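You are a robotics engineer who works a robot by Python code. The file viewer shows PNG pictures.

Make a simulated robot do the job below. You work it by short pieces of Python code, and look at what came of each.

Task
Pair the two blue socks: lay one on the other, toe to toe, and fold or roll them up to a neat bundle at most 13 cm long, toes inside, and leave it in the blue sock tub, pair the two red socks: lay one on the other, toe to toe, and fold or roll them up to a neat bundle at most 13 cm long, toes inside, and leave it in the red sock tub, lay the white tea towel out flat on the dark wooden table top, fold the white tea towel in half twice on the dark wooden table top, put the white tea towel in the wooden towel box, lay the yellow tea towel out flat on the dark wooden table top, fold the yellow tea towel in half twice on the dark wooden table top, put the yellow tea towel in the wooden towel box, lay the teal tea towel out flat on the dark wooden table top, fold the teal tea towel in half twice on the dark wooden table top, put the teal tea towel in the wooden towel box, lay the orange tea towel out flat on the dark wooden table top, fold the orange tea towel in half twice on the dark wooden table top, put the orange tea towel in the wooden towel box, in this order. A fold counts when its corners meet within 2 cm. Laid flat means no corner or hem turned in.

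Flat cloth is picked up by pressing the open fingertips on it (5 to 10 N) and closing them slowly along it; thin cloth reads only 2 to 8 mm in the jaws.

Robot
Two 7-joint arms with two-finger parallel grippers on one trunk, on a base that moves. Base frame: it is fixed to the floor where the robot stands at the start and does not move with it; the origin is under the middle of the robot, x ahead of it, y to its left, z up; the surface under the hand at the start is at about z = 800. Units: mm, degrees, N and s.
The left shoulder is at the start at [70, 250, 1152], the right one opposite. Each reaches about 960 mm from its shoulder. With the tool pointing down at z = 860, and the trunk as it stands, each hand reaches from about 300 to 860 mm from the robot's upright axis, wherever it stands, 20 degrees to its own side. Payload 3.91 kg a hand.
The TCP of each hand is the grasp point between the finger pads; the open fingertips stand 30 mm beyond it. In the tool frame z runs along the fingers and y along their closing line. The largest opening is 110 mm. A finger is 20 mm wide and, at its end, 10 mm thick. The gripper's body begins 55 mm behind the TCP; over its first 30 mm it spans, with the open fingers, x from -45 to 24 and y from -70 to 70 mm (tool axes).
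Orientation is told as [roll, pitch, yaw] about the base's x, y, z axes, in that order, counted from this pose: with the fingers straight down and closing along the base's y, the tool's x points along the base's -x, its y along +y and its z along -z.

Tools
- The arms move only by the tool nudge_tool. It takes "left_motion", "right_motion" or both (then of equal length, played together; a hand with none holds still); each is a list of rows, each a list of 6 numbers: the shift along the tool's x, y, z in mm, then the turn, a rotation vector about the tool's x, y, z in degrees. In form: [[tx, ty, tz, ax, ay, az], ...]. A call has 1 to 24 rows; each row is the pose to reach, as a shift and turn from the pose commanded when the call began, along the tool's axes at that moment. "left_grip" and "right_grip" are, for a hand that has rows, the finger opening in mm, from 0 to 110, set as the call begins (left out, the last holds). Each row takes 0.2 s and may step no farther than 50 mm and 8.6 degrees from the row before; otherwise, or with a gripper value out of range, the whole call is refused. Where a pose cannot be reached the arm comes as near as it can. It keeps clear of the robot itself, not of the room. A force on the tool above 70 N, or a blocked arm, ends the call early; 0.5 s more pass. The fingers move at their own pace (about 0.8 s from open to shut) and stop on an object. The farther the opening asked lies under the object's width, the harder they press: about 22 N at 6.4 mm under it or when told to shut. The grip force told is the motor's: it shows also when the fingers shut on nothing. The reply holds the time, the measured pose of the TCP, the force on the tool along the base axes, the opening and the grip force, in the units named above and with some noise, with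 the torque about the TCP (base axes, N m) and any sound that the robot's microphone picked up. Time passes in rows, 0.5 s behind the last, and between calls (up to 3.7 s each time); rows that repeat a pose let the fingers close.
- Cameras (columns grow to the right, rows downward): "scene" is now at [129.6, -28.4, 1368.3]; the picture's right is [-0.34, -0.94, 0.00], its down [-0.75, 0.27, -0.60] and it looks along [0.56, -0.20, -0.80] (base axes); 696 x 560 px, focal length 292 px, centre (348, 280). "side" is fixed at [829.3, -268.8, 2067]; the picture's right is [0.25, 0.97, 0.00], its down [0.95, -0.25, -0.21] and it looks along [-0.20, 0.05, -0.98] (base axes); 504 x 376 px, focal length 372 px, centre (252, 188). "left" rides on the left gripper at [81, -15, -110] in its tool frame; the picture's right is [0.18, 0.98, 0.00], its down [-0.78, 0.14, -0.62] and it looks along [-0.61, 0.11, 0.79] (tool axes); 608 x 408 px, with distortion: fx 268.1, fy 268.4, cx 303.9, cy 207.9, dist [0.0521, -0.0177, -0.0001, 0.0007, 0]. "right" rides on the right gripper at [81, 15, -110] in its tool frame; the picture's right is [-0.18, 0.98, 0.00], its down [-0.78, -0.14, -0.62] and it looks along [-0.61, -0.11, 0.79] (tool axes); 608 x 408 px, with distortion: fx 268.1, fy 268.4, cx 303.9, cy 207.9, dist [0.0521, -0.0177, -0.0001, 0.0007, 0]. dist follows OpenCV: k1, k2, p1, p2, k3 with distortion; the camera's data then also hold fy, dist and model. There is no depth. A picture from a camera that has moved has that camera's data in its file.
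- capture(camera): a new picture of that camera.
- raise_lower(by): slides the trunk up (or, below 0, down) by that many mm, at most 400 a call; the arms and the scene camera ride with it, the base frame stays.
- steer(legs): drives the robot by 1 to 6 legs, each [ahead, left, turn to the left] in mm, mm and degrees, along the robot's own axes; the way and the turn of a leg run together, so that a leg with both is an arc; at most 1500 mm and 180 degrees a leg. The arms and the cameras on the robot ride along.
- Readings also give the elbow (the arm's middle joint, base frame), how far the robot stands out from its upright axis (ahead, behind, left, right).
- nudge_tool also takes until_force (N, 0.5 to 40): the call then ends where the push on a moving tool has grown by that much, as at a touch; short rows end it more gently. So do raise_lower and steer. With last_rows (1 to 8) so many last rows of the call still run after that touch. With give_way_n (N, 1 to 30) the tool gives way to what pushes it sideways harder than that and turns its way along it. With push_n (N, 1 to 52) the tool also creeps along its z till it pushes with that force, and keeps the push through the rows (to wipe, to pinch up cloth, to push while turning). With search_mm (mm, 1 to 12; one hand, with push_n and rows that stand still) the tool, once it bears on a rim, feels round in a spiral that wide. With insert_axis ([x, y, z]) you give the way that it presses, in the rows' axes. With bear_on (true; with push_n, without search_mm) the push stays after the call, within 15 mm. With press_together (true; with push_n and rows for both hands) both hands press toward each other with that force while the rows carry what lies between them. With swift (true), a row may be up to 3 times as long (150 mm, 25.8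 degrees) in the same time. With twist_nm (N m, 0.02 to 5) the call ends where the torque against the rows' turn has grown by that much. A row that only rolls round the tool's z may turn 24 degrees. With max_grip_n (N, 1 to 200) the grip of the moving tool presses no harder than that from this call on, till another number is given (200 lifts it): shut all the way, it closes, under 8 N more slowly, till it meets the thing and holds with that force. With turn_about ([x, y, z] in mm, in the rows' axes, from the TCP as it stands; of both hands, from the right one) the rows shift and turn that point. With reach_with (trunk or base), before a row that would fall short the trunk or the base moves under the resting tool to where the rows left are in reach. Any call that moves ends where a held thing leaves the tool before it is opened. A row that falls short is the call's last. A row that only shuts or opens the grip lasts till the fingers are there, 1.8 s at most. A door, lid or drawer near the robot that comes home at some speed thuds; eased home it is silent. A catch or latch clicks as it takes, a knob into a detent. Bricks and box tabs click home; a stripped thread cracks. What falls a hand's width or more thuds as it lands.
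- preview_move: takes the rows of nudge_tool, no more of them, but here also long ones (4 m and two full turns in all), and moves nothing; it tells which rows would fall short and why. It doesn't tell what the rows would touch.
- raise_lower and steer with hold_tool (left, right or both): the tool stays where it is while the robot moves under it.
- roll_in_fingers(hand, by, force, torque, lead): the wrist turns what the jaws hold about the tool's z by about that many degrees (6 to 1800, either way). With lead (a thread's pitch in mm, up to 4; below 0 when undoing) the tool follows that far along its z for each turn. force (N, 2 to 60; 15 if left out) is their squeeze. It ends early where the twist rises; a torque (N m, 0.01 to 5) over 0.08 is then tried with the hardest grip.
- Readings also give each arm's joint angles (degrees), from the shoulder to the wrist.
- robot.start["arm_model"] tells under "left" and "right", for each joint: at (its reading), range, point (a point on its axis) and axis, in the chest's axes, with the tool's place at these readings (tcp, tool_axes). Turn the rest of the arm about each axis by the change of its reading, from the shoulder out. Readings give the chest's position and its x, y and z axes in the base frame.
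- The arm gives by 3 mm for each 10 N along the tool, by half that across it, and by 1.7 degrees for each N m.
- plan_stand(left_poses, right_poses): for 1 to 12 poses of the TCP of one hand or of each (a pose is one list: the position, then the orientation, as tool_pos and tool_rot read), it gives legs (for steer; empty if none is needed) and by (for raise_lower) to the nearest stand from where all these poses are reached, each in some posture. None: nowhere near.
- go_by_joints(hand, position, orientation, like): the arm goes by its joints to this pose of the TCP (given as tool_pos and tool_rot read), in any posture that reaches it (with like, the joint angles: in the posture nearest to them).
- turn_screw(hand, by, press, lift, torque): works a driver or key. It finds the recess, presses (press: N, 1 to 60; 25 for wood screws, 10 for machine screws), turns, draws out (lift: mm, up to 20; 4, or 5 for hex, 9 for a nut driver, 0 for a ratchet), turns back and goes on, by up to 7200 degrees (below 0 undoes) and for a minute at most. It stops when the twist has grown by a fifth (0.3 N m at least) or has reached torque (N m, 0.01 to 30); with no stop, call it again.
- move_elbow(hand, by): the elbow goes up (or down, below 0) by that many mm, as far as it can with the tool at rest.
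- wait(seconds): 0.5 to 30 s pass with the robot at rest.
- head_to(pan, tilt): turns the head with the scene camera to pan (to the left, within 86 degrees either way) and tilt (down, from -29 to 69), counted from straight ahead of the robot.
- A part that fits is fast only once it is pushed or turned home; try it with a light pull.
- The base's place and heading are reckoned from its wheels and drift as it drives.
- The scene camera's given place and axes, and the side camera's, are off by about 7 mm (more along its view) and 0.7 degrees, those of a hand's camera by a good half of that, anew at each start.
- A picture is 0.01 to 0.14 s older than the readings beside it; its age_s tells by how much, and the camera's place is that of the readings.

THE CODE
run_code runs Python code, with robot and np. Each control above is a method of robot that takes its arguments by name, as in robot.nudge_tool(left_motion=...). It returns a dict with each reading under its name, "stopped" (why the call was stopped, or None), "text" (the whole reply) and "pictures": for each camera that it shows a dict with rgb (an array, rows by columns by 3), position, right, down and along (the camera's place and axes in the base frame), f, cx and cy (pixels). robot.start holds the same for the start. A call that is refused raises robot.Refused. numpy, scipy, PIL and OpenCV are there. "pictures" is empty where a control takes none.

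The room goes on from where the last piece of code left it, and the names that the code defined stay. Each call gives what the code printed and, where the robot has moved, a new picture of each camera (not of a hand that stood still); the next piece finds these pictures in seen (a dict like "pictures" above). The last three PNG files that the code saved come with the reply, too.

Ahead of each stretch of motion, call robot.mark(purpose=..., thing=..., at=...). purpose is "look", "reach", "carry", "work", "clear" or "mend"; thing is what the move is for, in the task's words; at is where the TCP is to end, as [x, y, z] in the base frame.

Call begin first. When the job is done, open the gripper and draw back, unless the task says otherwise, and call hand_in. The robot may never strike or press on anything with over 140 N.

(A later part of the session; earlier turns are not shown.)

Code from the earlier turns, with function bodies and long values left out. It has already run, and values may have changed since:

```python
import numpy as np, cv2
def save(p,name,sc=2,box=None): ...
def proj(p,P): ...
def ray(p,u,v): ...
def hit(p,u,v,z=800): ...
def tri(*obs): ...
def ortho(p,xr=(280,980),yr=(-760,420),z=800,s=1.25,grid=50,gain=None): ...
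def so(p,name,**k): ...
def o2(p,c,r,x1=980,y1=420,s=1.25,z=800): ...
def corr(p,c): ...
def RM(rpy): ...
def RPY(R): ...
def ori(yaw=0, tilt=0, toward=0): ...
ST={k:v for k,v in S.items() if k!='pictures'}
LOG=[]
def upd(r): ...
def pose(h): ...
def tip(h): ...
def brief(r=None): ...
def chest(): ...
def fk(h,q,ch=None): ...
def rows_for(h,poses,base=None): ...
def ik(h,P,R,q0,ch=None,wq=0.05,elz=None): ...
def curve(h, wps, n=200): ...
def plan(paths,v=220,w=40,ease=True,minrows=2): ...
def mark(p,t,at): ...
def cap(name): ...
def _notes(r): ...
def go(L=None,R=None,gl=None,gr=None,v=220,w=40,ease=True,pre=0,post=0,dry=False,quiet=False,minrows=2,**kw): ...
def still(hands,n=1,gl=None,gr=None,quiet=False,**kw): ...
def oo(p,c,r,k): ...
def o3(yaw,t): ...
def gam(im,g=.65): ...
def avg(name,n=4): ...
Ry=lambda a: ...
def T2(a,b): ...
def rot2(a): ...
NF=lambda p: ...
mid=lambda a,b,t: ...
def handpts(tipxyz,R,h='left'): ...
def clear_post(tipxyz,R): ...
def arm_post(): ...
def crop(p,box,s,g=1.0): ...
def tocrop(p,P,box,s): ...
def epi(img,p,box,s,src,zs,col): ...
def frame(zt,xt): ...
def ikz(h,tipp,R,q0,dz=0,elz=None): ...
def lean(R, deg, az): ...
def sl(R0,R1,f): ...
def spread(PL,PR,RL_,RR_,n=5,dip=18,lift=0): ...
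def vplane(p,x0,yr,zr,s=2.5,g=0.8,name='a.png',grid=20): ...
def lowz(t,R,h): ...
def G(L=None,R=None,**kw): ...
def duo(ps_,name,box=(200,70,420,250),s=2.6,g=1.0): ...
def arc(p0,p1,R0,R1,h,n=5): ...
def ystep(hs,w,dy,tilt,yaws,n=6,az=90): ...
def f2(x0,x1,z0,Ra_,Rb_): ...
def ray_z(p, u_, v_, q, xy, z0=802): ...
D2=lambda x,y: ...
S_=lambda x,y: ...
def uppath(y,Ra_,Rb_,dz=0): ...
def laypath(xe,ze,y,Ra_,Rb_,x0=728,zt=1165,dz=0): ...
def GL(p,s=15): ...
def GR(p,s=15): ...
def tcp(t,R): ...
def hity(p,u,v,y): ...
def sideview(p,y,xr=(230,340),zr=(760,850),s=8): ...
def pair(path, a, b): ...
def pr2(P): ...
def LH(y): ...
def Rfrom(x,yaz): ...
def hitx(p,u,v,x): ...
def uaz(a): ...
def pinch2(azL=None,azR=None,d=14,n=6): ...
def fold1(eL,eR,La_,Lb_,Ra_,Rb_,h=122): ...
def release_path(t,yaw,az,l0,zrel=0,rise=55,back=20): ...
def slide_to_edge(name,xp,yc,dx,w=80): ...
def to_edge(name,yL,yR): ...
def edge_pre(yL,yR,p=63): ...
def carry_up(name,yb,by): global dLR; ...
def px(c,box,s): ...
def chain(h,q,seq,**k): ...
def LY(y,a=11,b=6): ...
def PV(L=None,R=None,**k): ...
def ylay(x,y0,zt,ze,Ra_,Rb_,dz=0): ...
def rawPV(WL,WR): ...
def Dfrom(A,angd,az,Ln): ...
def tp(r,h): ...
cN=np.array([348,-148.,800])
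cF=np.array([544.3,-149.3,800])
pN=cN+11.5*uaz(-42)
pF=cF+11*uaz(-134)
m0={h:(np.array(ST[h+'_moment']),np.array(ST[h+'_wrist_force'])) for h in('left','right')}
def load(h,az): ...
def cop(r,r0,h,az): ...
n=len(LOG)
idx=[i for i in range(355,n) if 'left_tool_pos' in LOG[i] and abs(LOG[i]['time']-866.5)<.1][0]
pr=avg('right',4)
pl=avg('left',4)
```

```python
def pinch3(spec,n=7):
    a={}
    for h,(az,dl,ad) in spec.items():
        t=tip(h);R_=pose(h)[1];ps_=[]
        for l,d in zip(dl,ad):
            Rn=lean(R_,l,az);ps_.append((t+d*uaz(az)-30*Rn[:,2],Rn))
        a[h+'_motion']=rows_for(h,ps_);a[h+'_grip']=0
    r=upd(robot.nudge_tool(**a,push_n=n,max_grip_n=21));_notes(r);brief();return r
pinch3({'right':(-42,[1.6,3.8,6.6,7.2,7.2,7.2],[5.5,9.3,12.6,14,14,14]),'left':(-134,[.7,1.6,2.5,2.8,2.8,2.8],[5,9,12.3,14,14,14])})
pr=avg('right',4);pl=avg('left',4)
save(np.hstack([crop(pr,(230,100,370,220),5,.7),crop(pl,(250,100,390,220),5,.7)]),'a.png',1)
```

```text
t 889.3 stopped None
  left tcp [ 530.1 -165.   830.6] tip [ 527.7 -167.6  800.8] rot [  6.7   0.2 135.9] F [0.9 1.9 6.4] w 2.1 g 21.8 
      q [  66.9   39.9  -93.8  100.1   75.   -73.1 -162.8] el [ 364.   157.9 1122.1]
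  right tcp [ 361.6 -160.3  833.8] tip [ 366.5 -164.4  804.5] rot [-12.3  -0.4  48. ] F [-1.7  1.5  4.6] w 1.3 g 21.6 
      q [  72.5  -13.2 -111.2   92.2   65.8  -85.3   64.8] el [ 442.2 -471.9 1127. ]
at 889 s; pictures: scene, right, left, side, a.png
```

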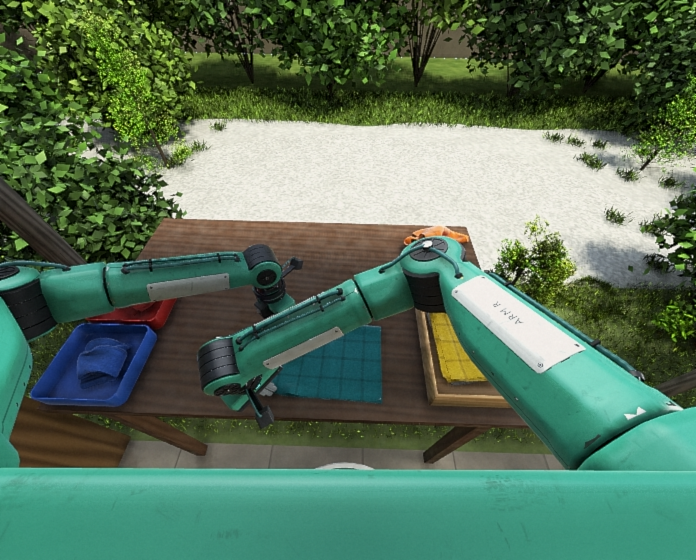

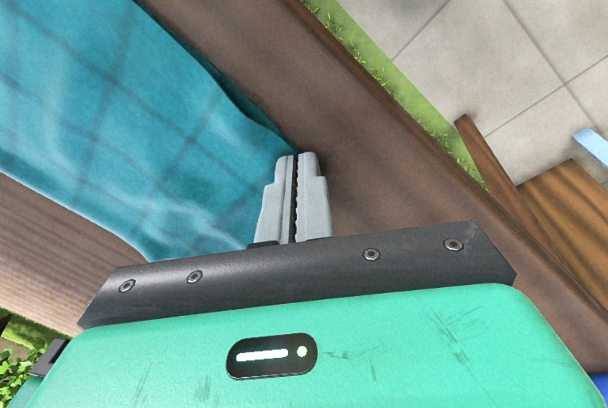

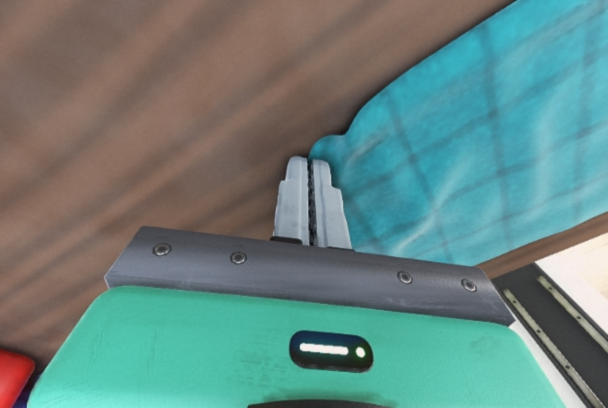

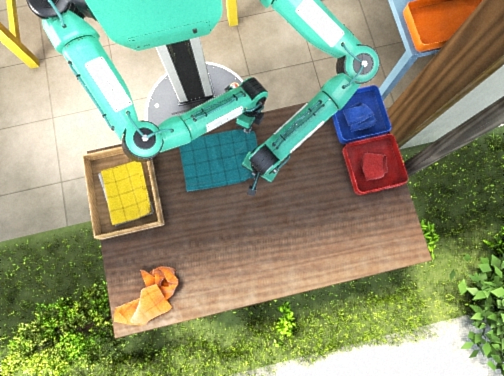

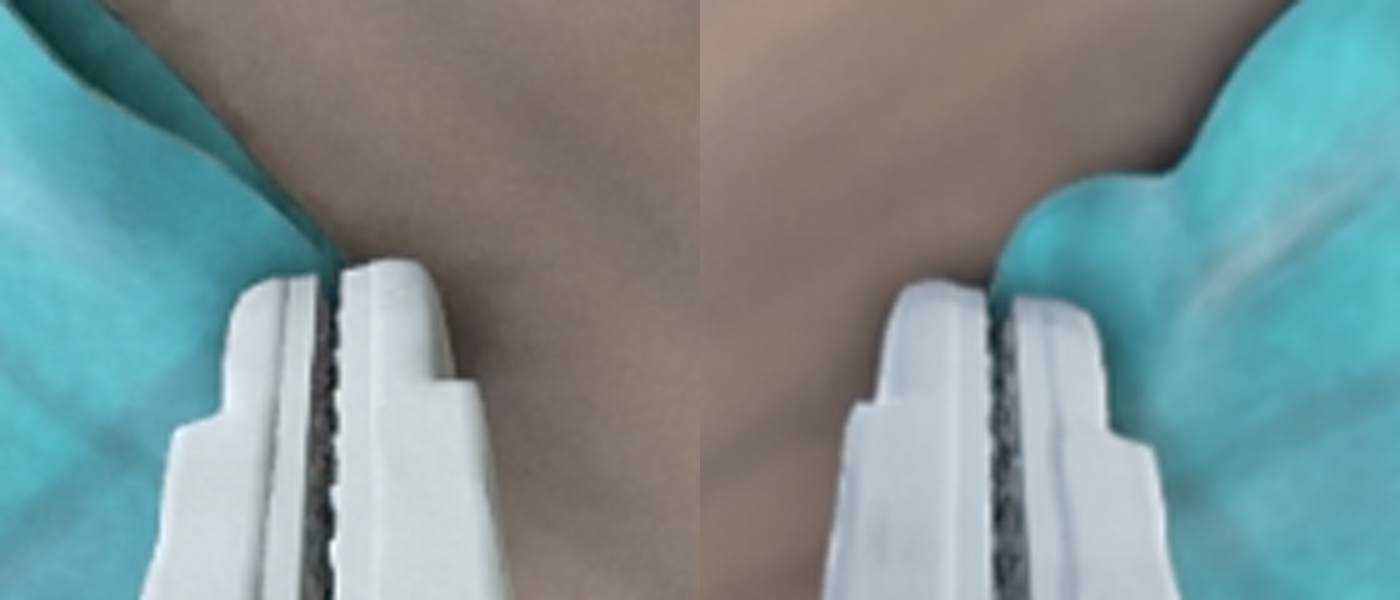

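```python
ps=avg('scene',4);pd=avg('side',4)
save(ortho(pr,xr=(320,560),yr=(-330,-120),z=805.5,s=4.4,grid=20,gain=.8),'a.png',1)
save(np.vstack([ortho(ps,gain=.7,xr=(300,580),yr=(-470,-110),z=802,s=2.4,grid=50),ortho(pd,xr=(300,580),yr=(-470,-110),z=802,s=2.4,grid=50)]),'b.png',1)
save(crop(pr,(255,120,335,200),12,.7),'c.png',1)
```

```text
at 889 s; pictures: a.png, b.png, c.png
```

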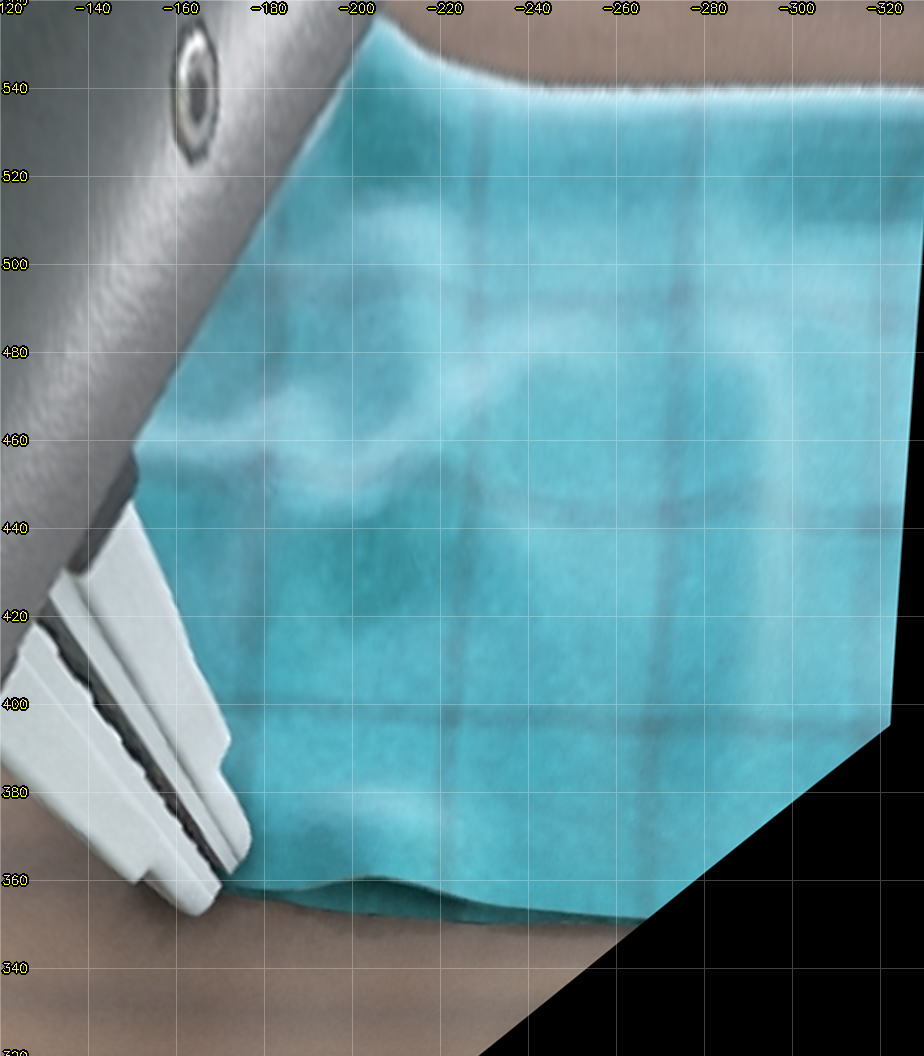

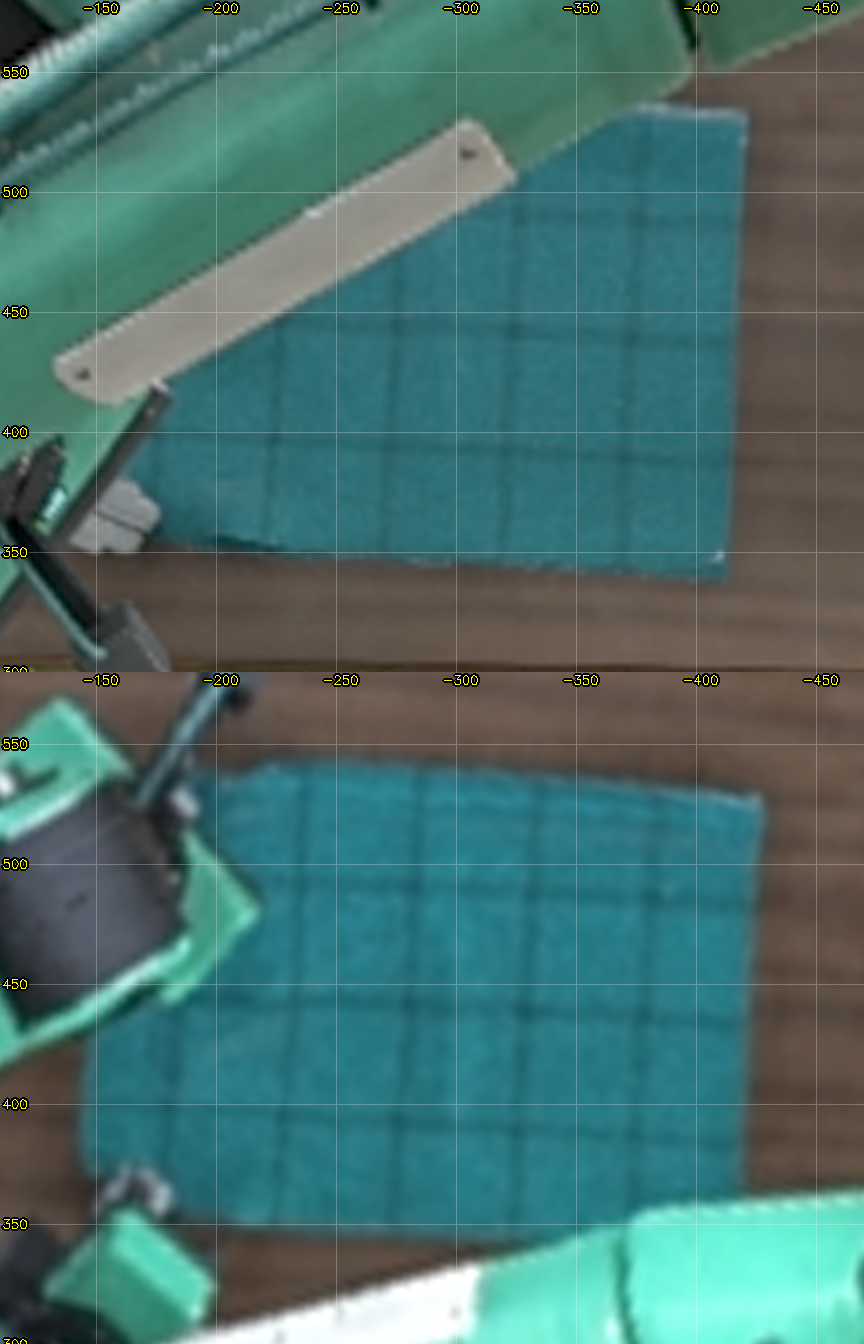

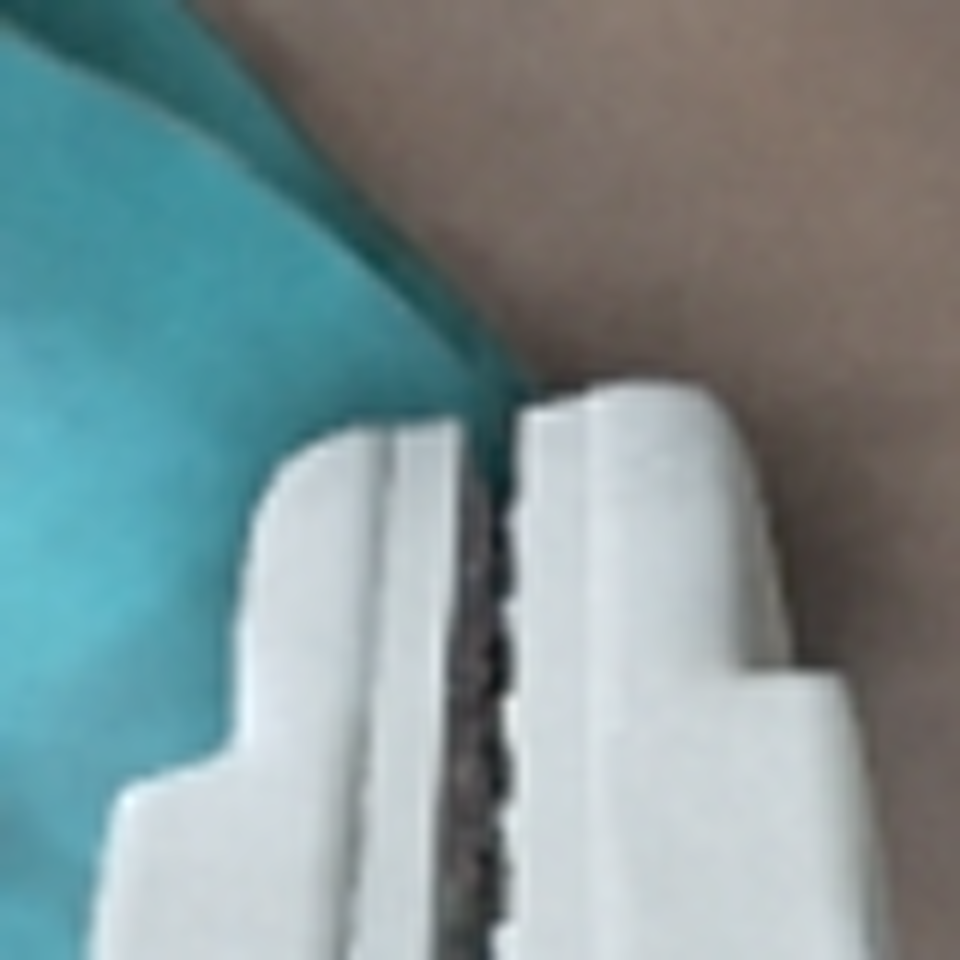

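```python
tl,tr=tip('left'),tip('right')
mark('work','teal tea towel',tr+[0,-14,34])
G(L=[(tl+[2,-14,34],ori(-221,5,-134))],R=[(tr+[-2,-14,34],ori(44,9,-42))],v=100,max_grip_n=200)
pr=avg('right',4);pl=avg('left',4);ps=avg('scene',4)
save(np.hstack([crop(pr,(210,80,370,220),4.5,.7),crop(pl,(250,80,410,220),4.5,.7)]),'a.png',1)
save(crop(ps,(230,350,330,420),10,.7),'b.png',1)
```

```text
t 890.4 stopped None
  left tcp [ 530.4 -179.9  861.3] tip [ 528.3 -181.8  831.4] rot [  5.3  -0.6 139. ] F [0.1 0.3 0.4] w 2.1 g 22.1 
      q [  69.2   38.7  -92.6  102.6   75.4  -76.9 -156.3] el [ 373.1  152.1 1133.1]
  right tcp [ 361.9 -176.3  866.1] tip [ 365.3 -179.5  836.5] rot [-8.9 -0.3 44.3] F [-0.2  0.3 -0.6] w 1.3 g 21.9 
      q [  74.1   -9.  -107.    97.9   68.2  -86.6   67.9] el [ 452.  -499.9 1136.1]
at 890 s; pictures: scene, right, left, side, a.png, b.png
```

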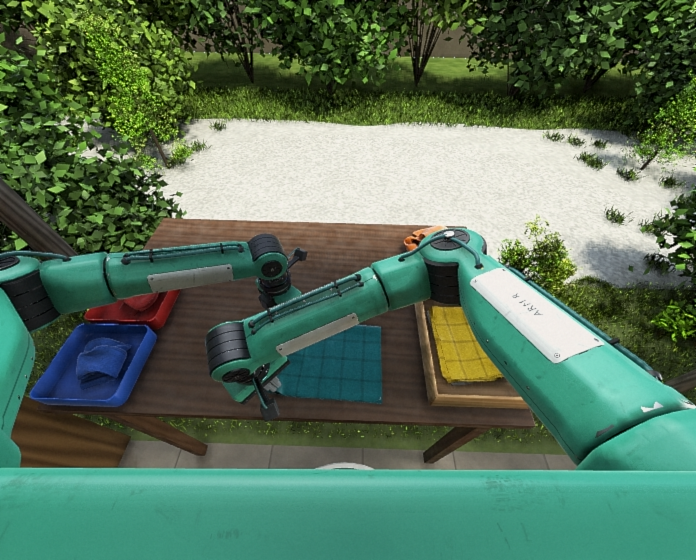

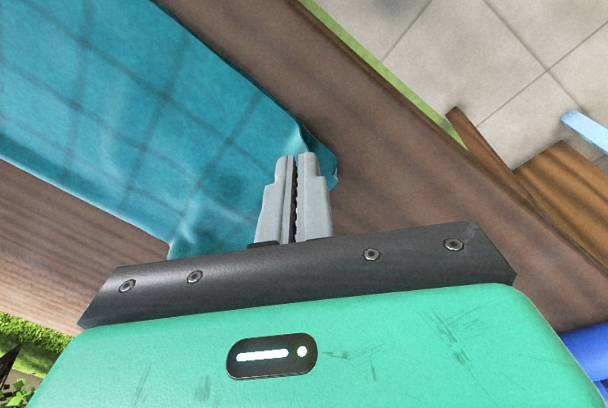

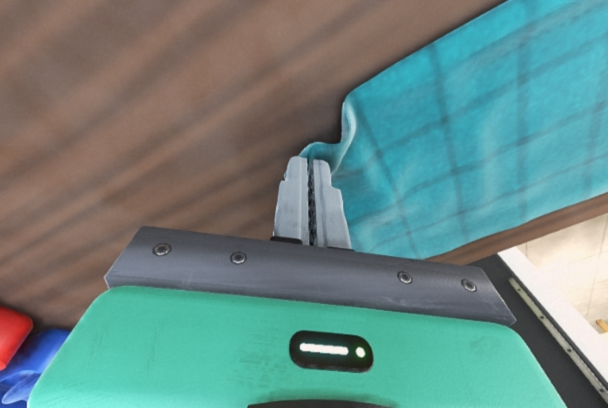

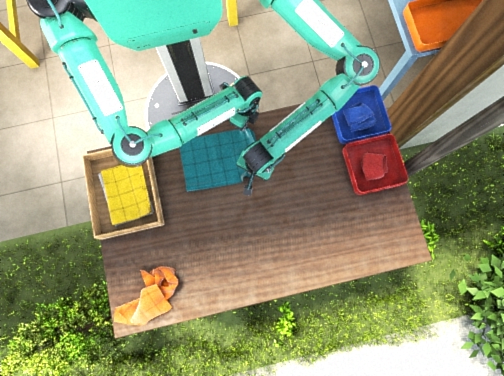

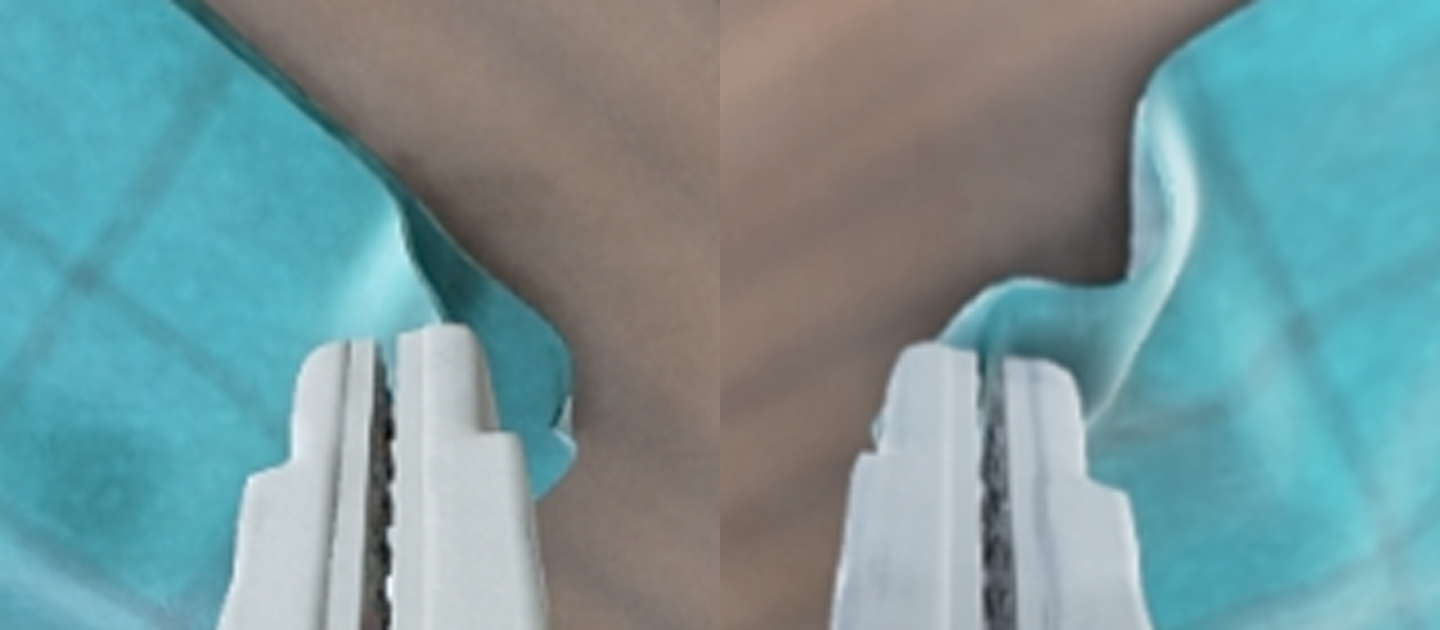

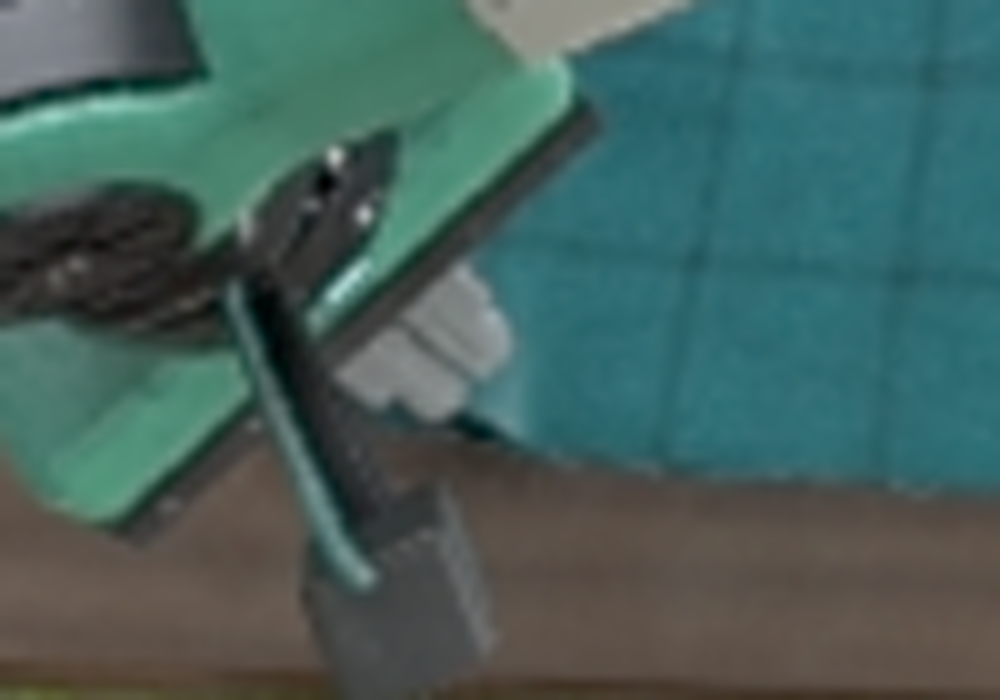

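```python
tl,tr=tip('left'),tip('right')
eL=np.array([514,-401,817.]);eR=np.array([350.5,-394.5,824.])
def arc(p0,p1,A,B_,zs,ss=(.25,.5,.8),fs=(.22,.48,.8)):
    W=[]
    for s,z,f in zip(ss,zs,fs):
        q=p0+(p1-p0)*s;q[2]=z;W.append((q,sl(A,B_,f)))
    return W+[(p1,B_)]
WL=arc(tl,eL,pose('left')[1],ori(-140,27,125),(872,886,860))
WR=arc(tr,eR,pose('right')[1],ori(-42,31,48),(878,892,866))
print(PV(L=WL,R=WR,v=150,w=38))
mark('work','teal tea towel',eR)
G(L=WL,R=WR,v=150,w=38)
pr=avg('right',4);pl=avg('left',4);ps=avg('scene',4);pd=avg('side',4)
kz=dict(xr=(300,580),yr=(-470,-190),s=2.6,grid=50)
save(np.hstack([ortho(ps,gain=.7,z=803,**kz),ortho(pd,z=803,**kz)]),'a.png',1)
save(np.hstack([ortho(pr,xr=(315,415),yr=(-430,-330),z=807,s=7,grid=10,gain=.8),ortho(pl,xr=(460,560),yr=(-440,-340),z=802,s=7,grid=10)]),'b.png',1)
```

```text
every row is in reach
t 894.3 stopped None
  left tcp [ 521.7 -412.7  843.9] tip [ 514.  -401.6  817.1] rot [ -26.7    2.3 -140.8] F [0.8 0.6 0.1] w 1.8 g 21.7 
      q [  69.3   -6.2  -97.5   63.7   81.1 -102.1  -67.6] el [ 442.1 -145.1 1107. ]
  right tcp [ 339.4 -406.3  850.4] tip [ 349.8 -394.9  824.7] rot [ 30.9  -0.1 -42.1] F [-0.1  0.2 -0.1] w 1.3 g 22.1 
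      q [ 47.3  43.7 -98.1 136.7  16.6 -68.8 143.9] el [ 301.  -845.  1042.1]
at 894 s; pictures: scene, right, left, side, a.png, b.png
```

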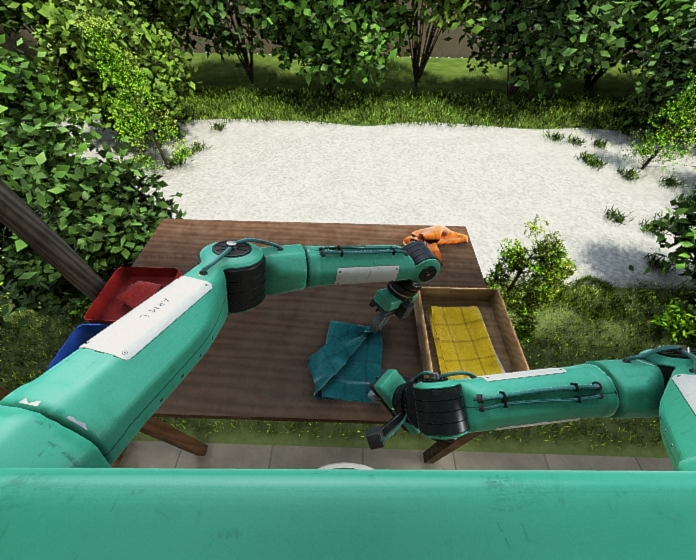

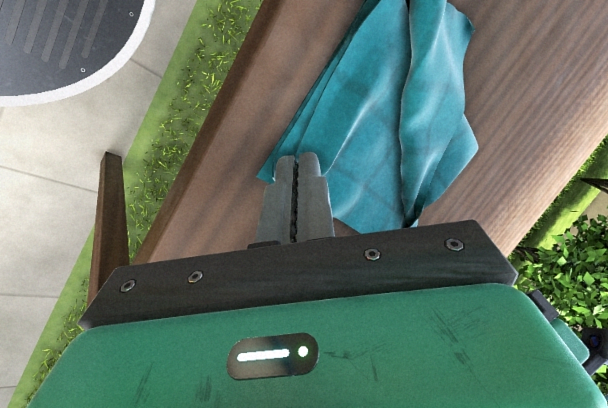

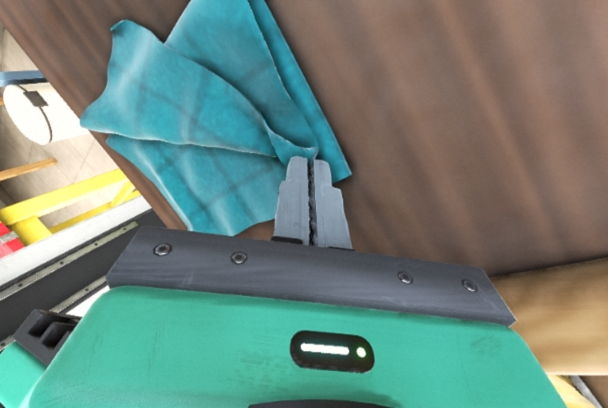

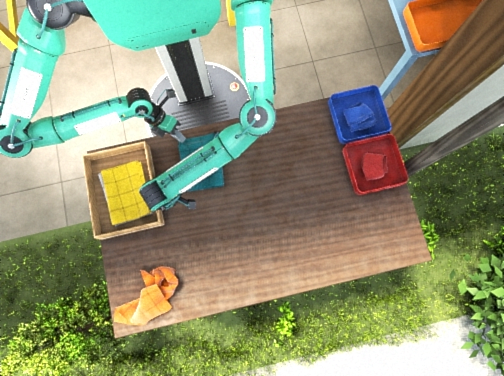

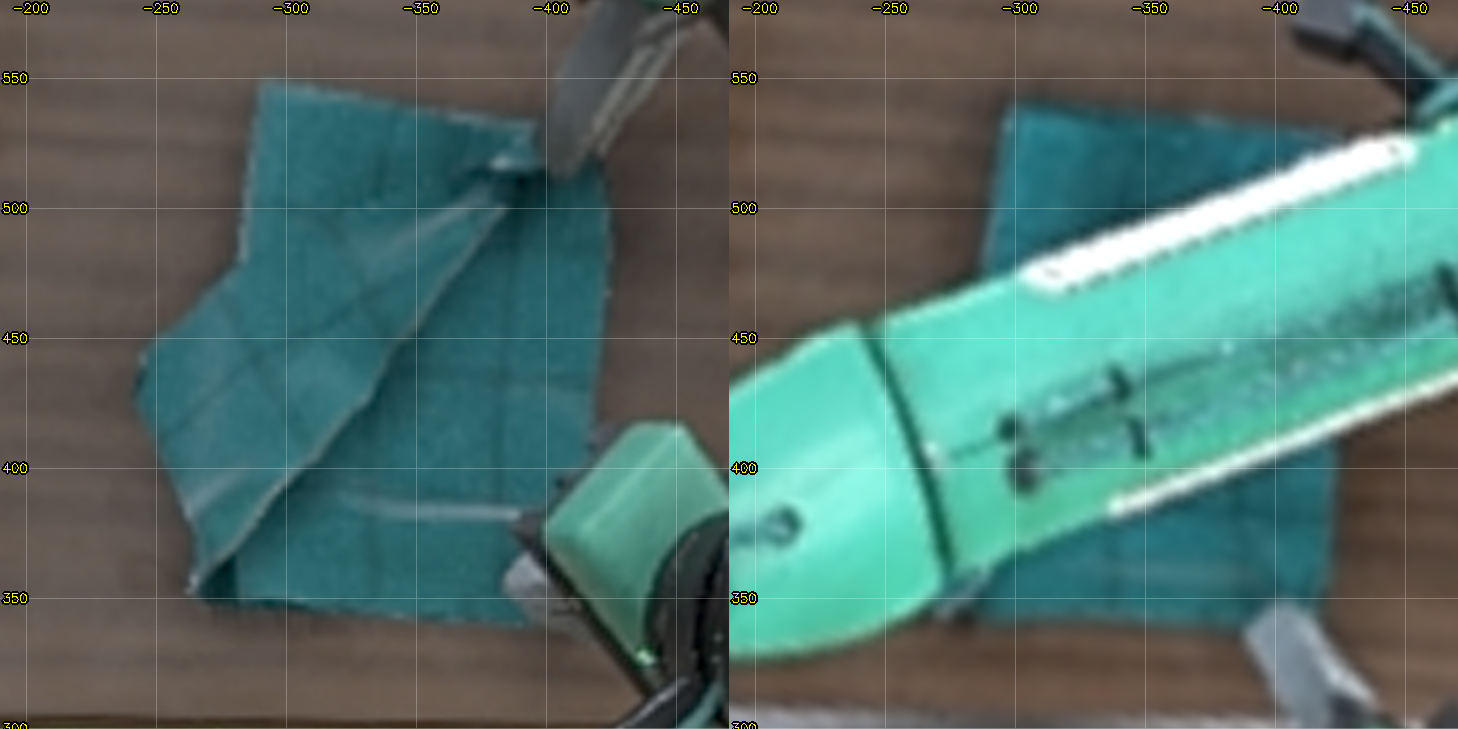

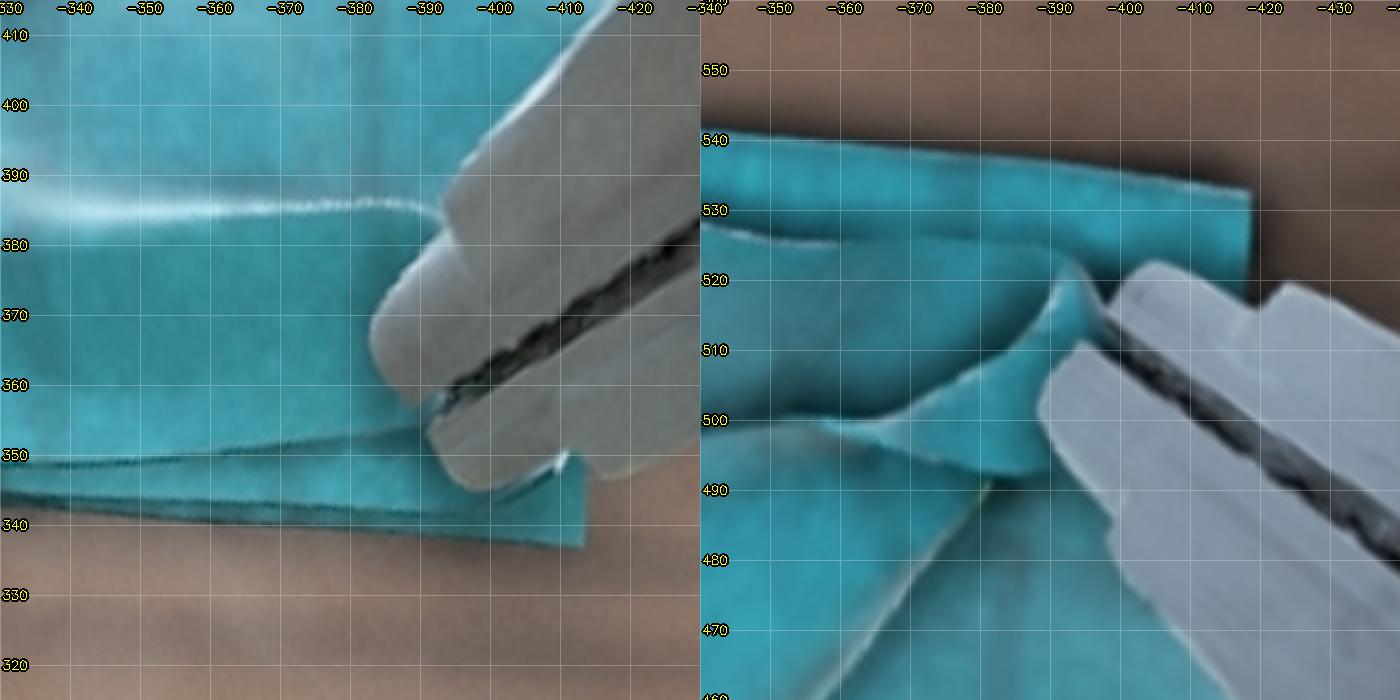

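```python
b1=(295,315,385,410);b2=(380,0,500,240);b3=(70,0,230,170)
save(crop(ps,b1,10,.65),'a.png',1)
save(crop(pr,b2,4.5,.7),'b.png',1)
save(crop(pl,b3,6,.8),'c.png',1)
```

```text
at 894 s; pictures: a.png, b.png, c.png
```

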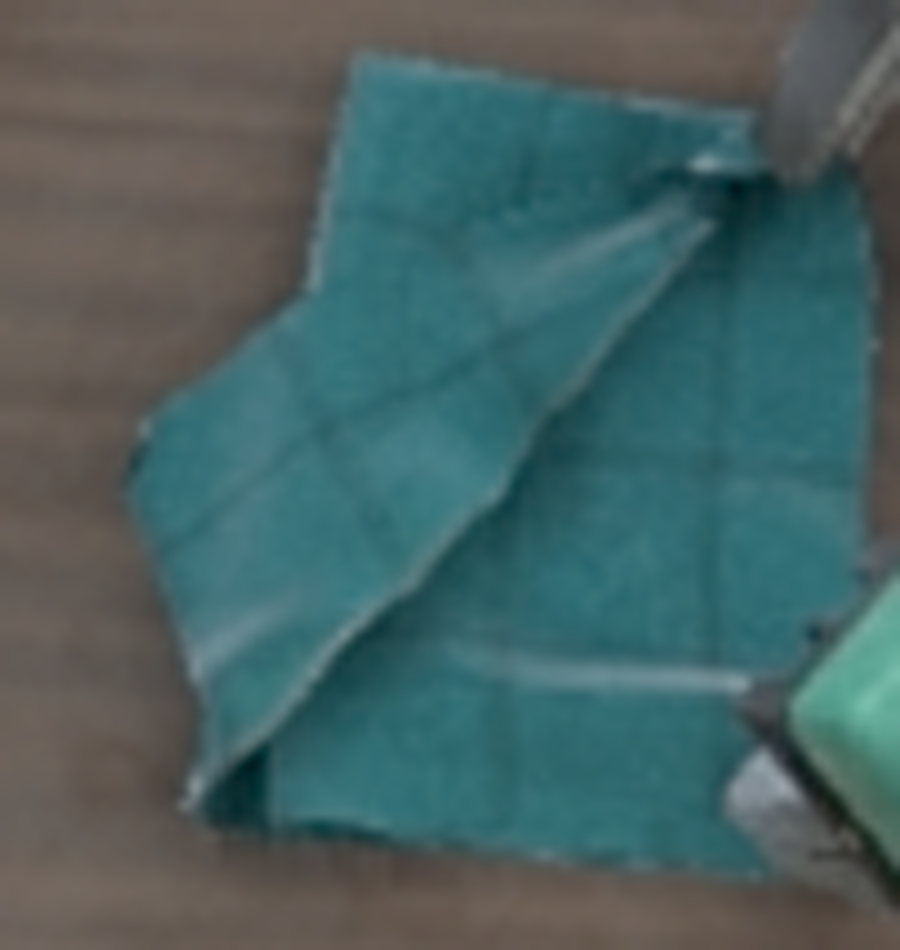

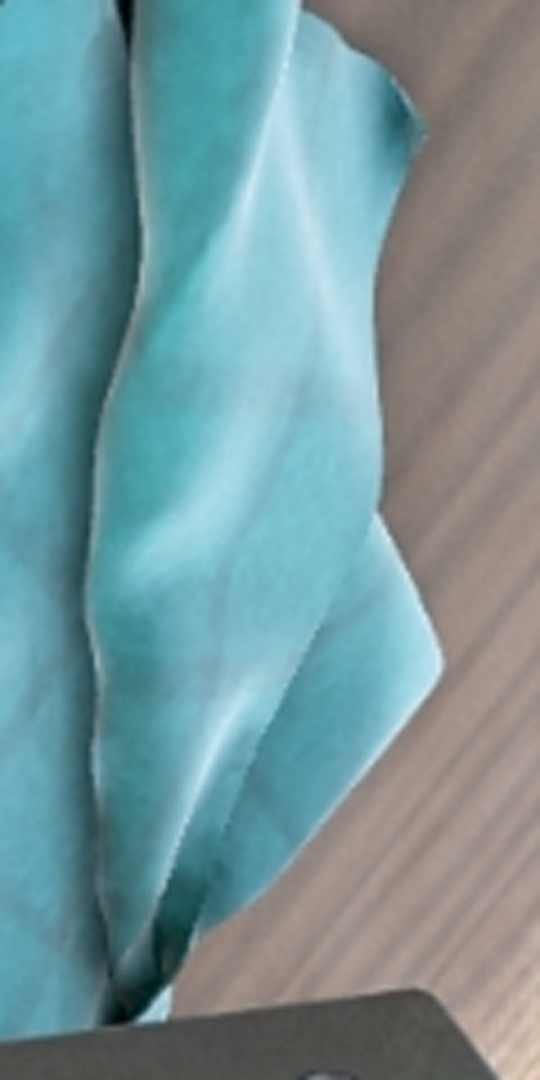

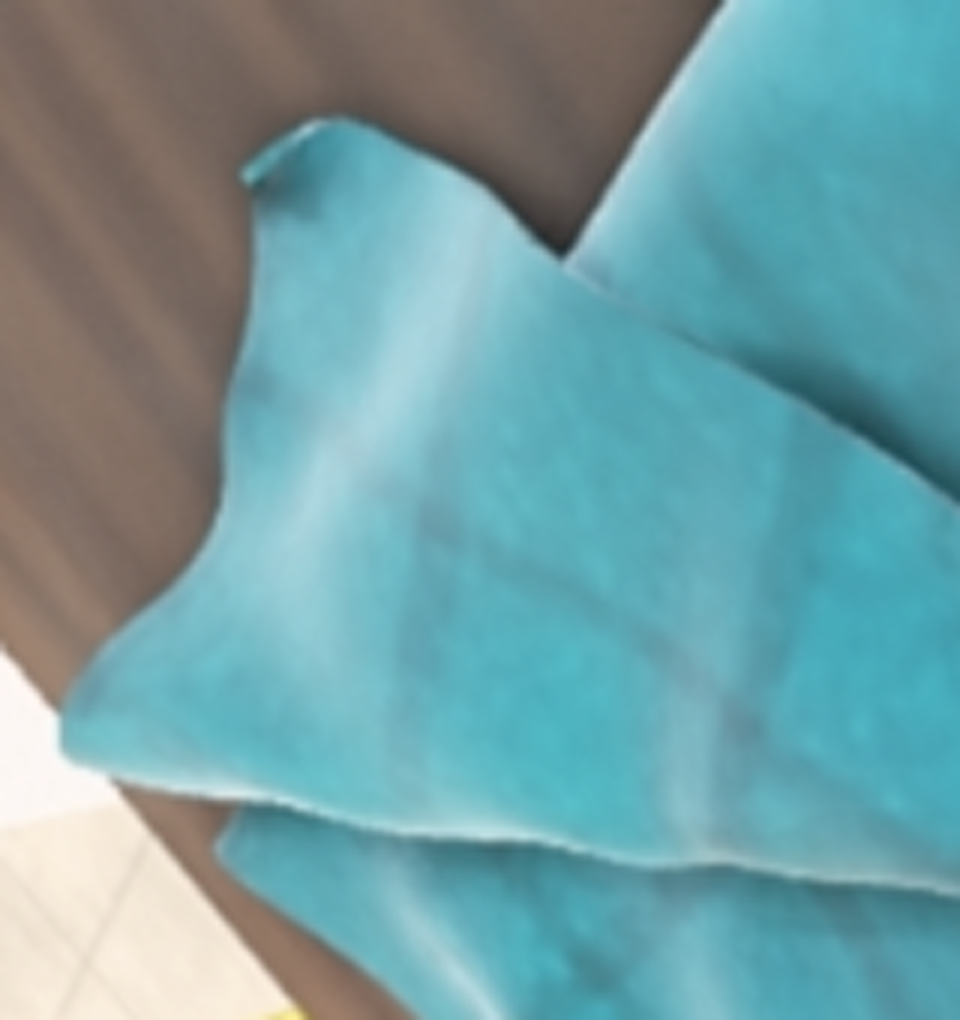

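```python
print(tri((ps,*px((130,480),b1,10)),(pl,*px((245,178),b3,6))), tri((pr,*px((425,137),b2,4.5)),(pl,*px((245,178),b3,6))))
save(np.hstack([ortho(pl,xr=(390,490),yr=(-310,-210),z=799.5,s=7,grid=10),ortho(pr,xr=(390,490),yr=(-310,-210),z=805,s=7,grid=10,gain=.8)]),'a.png',1)
tr=tip('right')
WR=release_path(tr,-42,48,31,rise=50,back=10)
print(PV(R=WR+[((400,-300,870),ori(-28)),((434,-254,845),ori(-20,2,250)),((434,-254,806),ori(-20,2,250))]))
```

```text
(array([ 430.9, -240.2,  801.4]), [2.352560340371979, 2.352560340371976]) (array([ 439.3, -246.1,  807.3]), [1.9590165545647884, 1.959016554564814])
right hand would fall short: row 11, 12, 13 (row 11: the arm would meet the other arm; short by 31.0 mm and 3.0 degrees; the last pose is in reach with the trunk moved by 50.0 mm; with reach_with the robot looks for a place from which the rows are in reach)
at 894 s; pictures: scene, side, a.png
```

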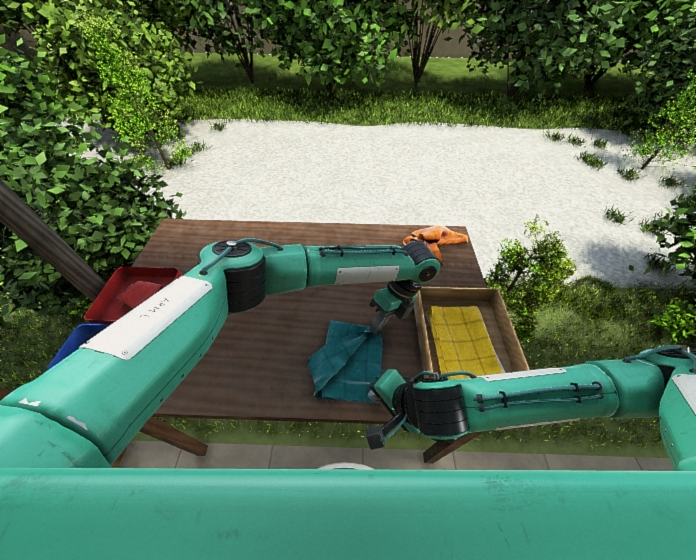

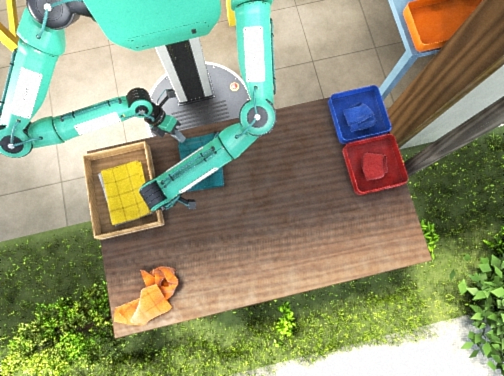

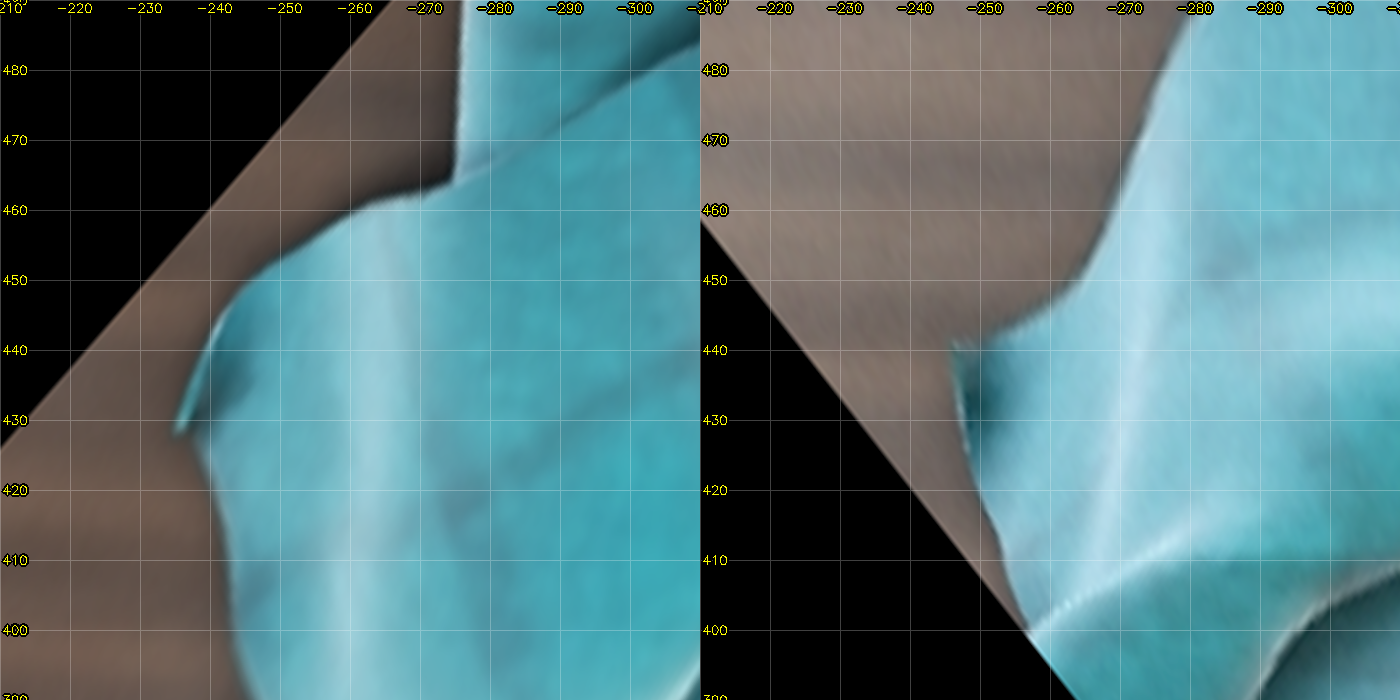

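```python
tl,tr=tip('left'),tip('right')
mark('clear','teal tea towel',tl+[15,-20,55])
WL=release_path(tl,-140,125,27,zrel=-3,rise=55,back=-22);WR=release_path(tr,-42,48,31,zrel=-2,rise=55,back=22)
G(L=WL,R=WR,gl=24,gr=24,v=90,w=25)
pr=avg('right',4);pl=avg('left',4);ps=avg('scene',4)
save(np.hstack([ortho(pr,xr=(315,415),yr=(-440,-340),z=808,s=7,grid=10,gain=.8),ortho(pl,xr=(460,560),yr=(-440,-340),z=803,s=7,grid=10)]),'b.png',1)
save(ortho(ps,gain=.7,z=803,**kz),'a.png',1)
```

```text
t 897.0 stopped None
  left tcp [ 506.2 -423.3  902. ] tip [ 506.4 -423.2  872. ] rot [   0.     0.4 -139.8] F [0.1 0.4 0.1] w 23.9 g 0.1 
      q [ 71.6   6.4 -92.   91.3  71.1 -86.6 -54.6] el [ 451.1  -56.9 1123. ]
  right tcp [ 353.9 -414.1  910.2] tip [ 354.1 -414.   880.2] rot [  0.4  -0.2 -42.1] F [-0.1  0.6 -0.7] w 24.2 g 0.0 
      q [ 62.2  32.7 -90.8 131.6  61.3 -93.6 140.7] el [ 387.1 -782.  1088.1]
at 897 s; pictures: scene, right, left, side, b.png, a.png
```

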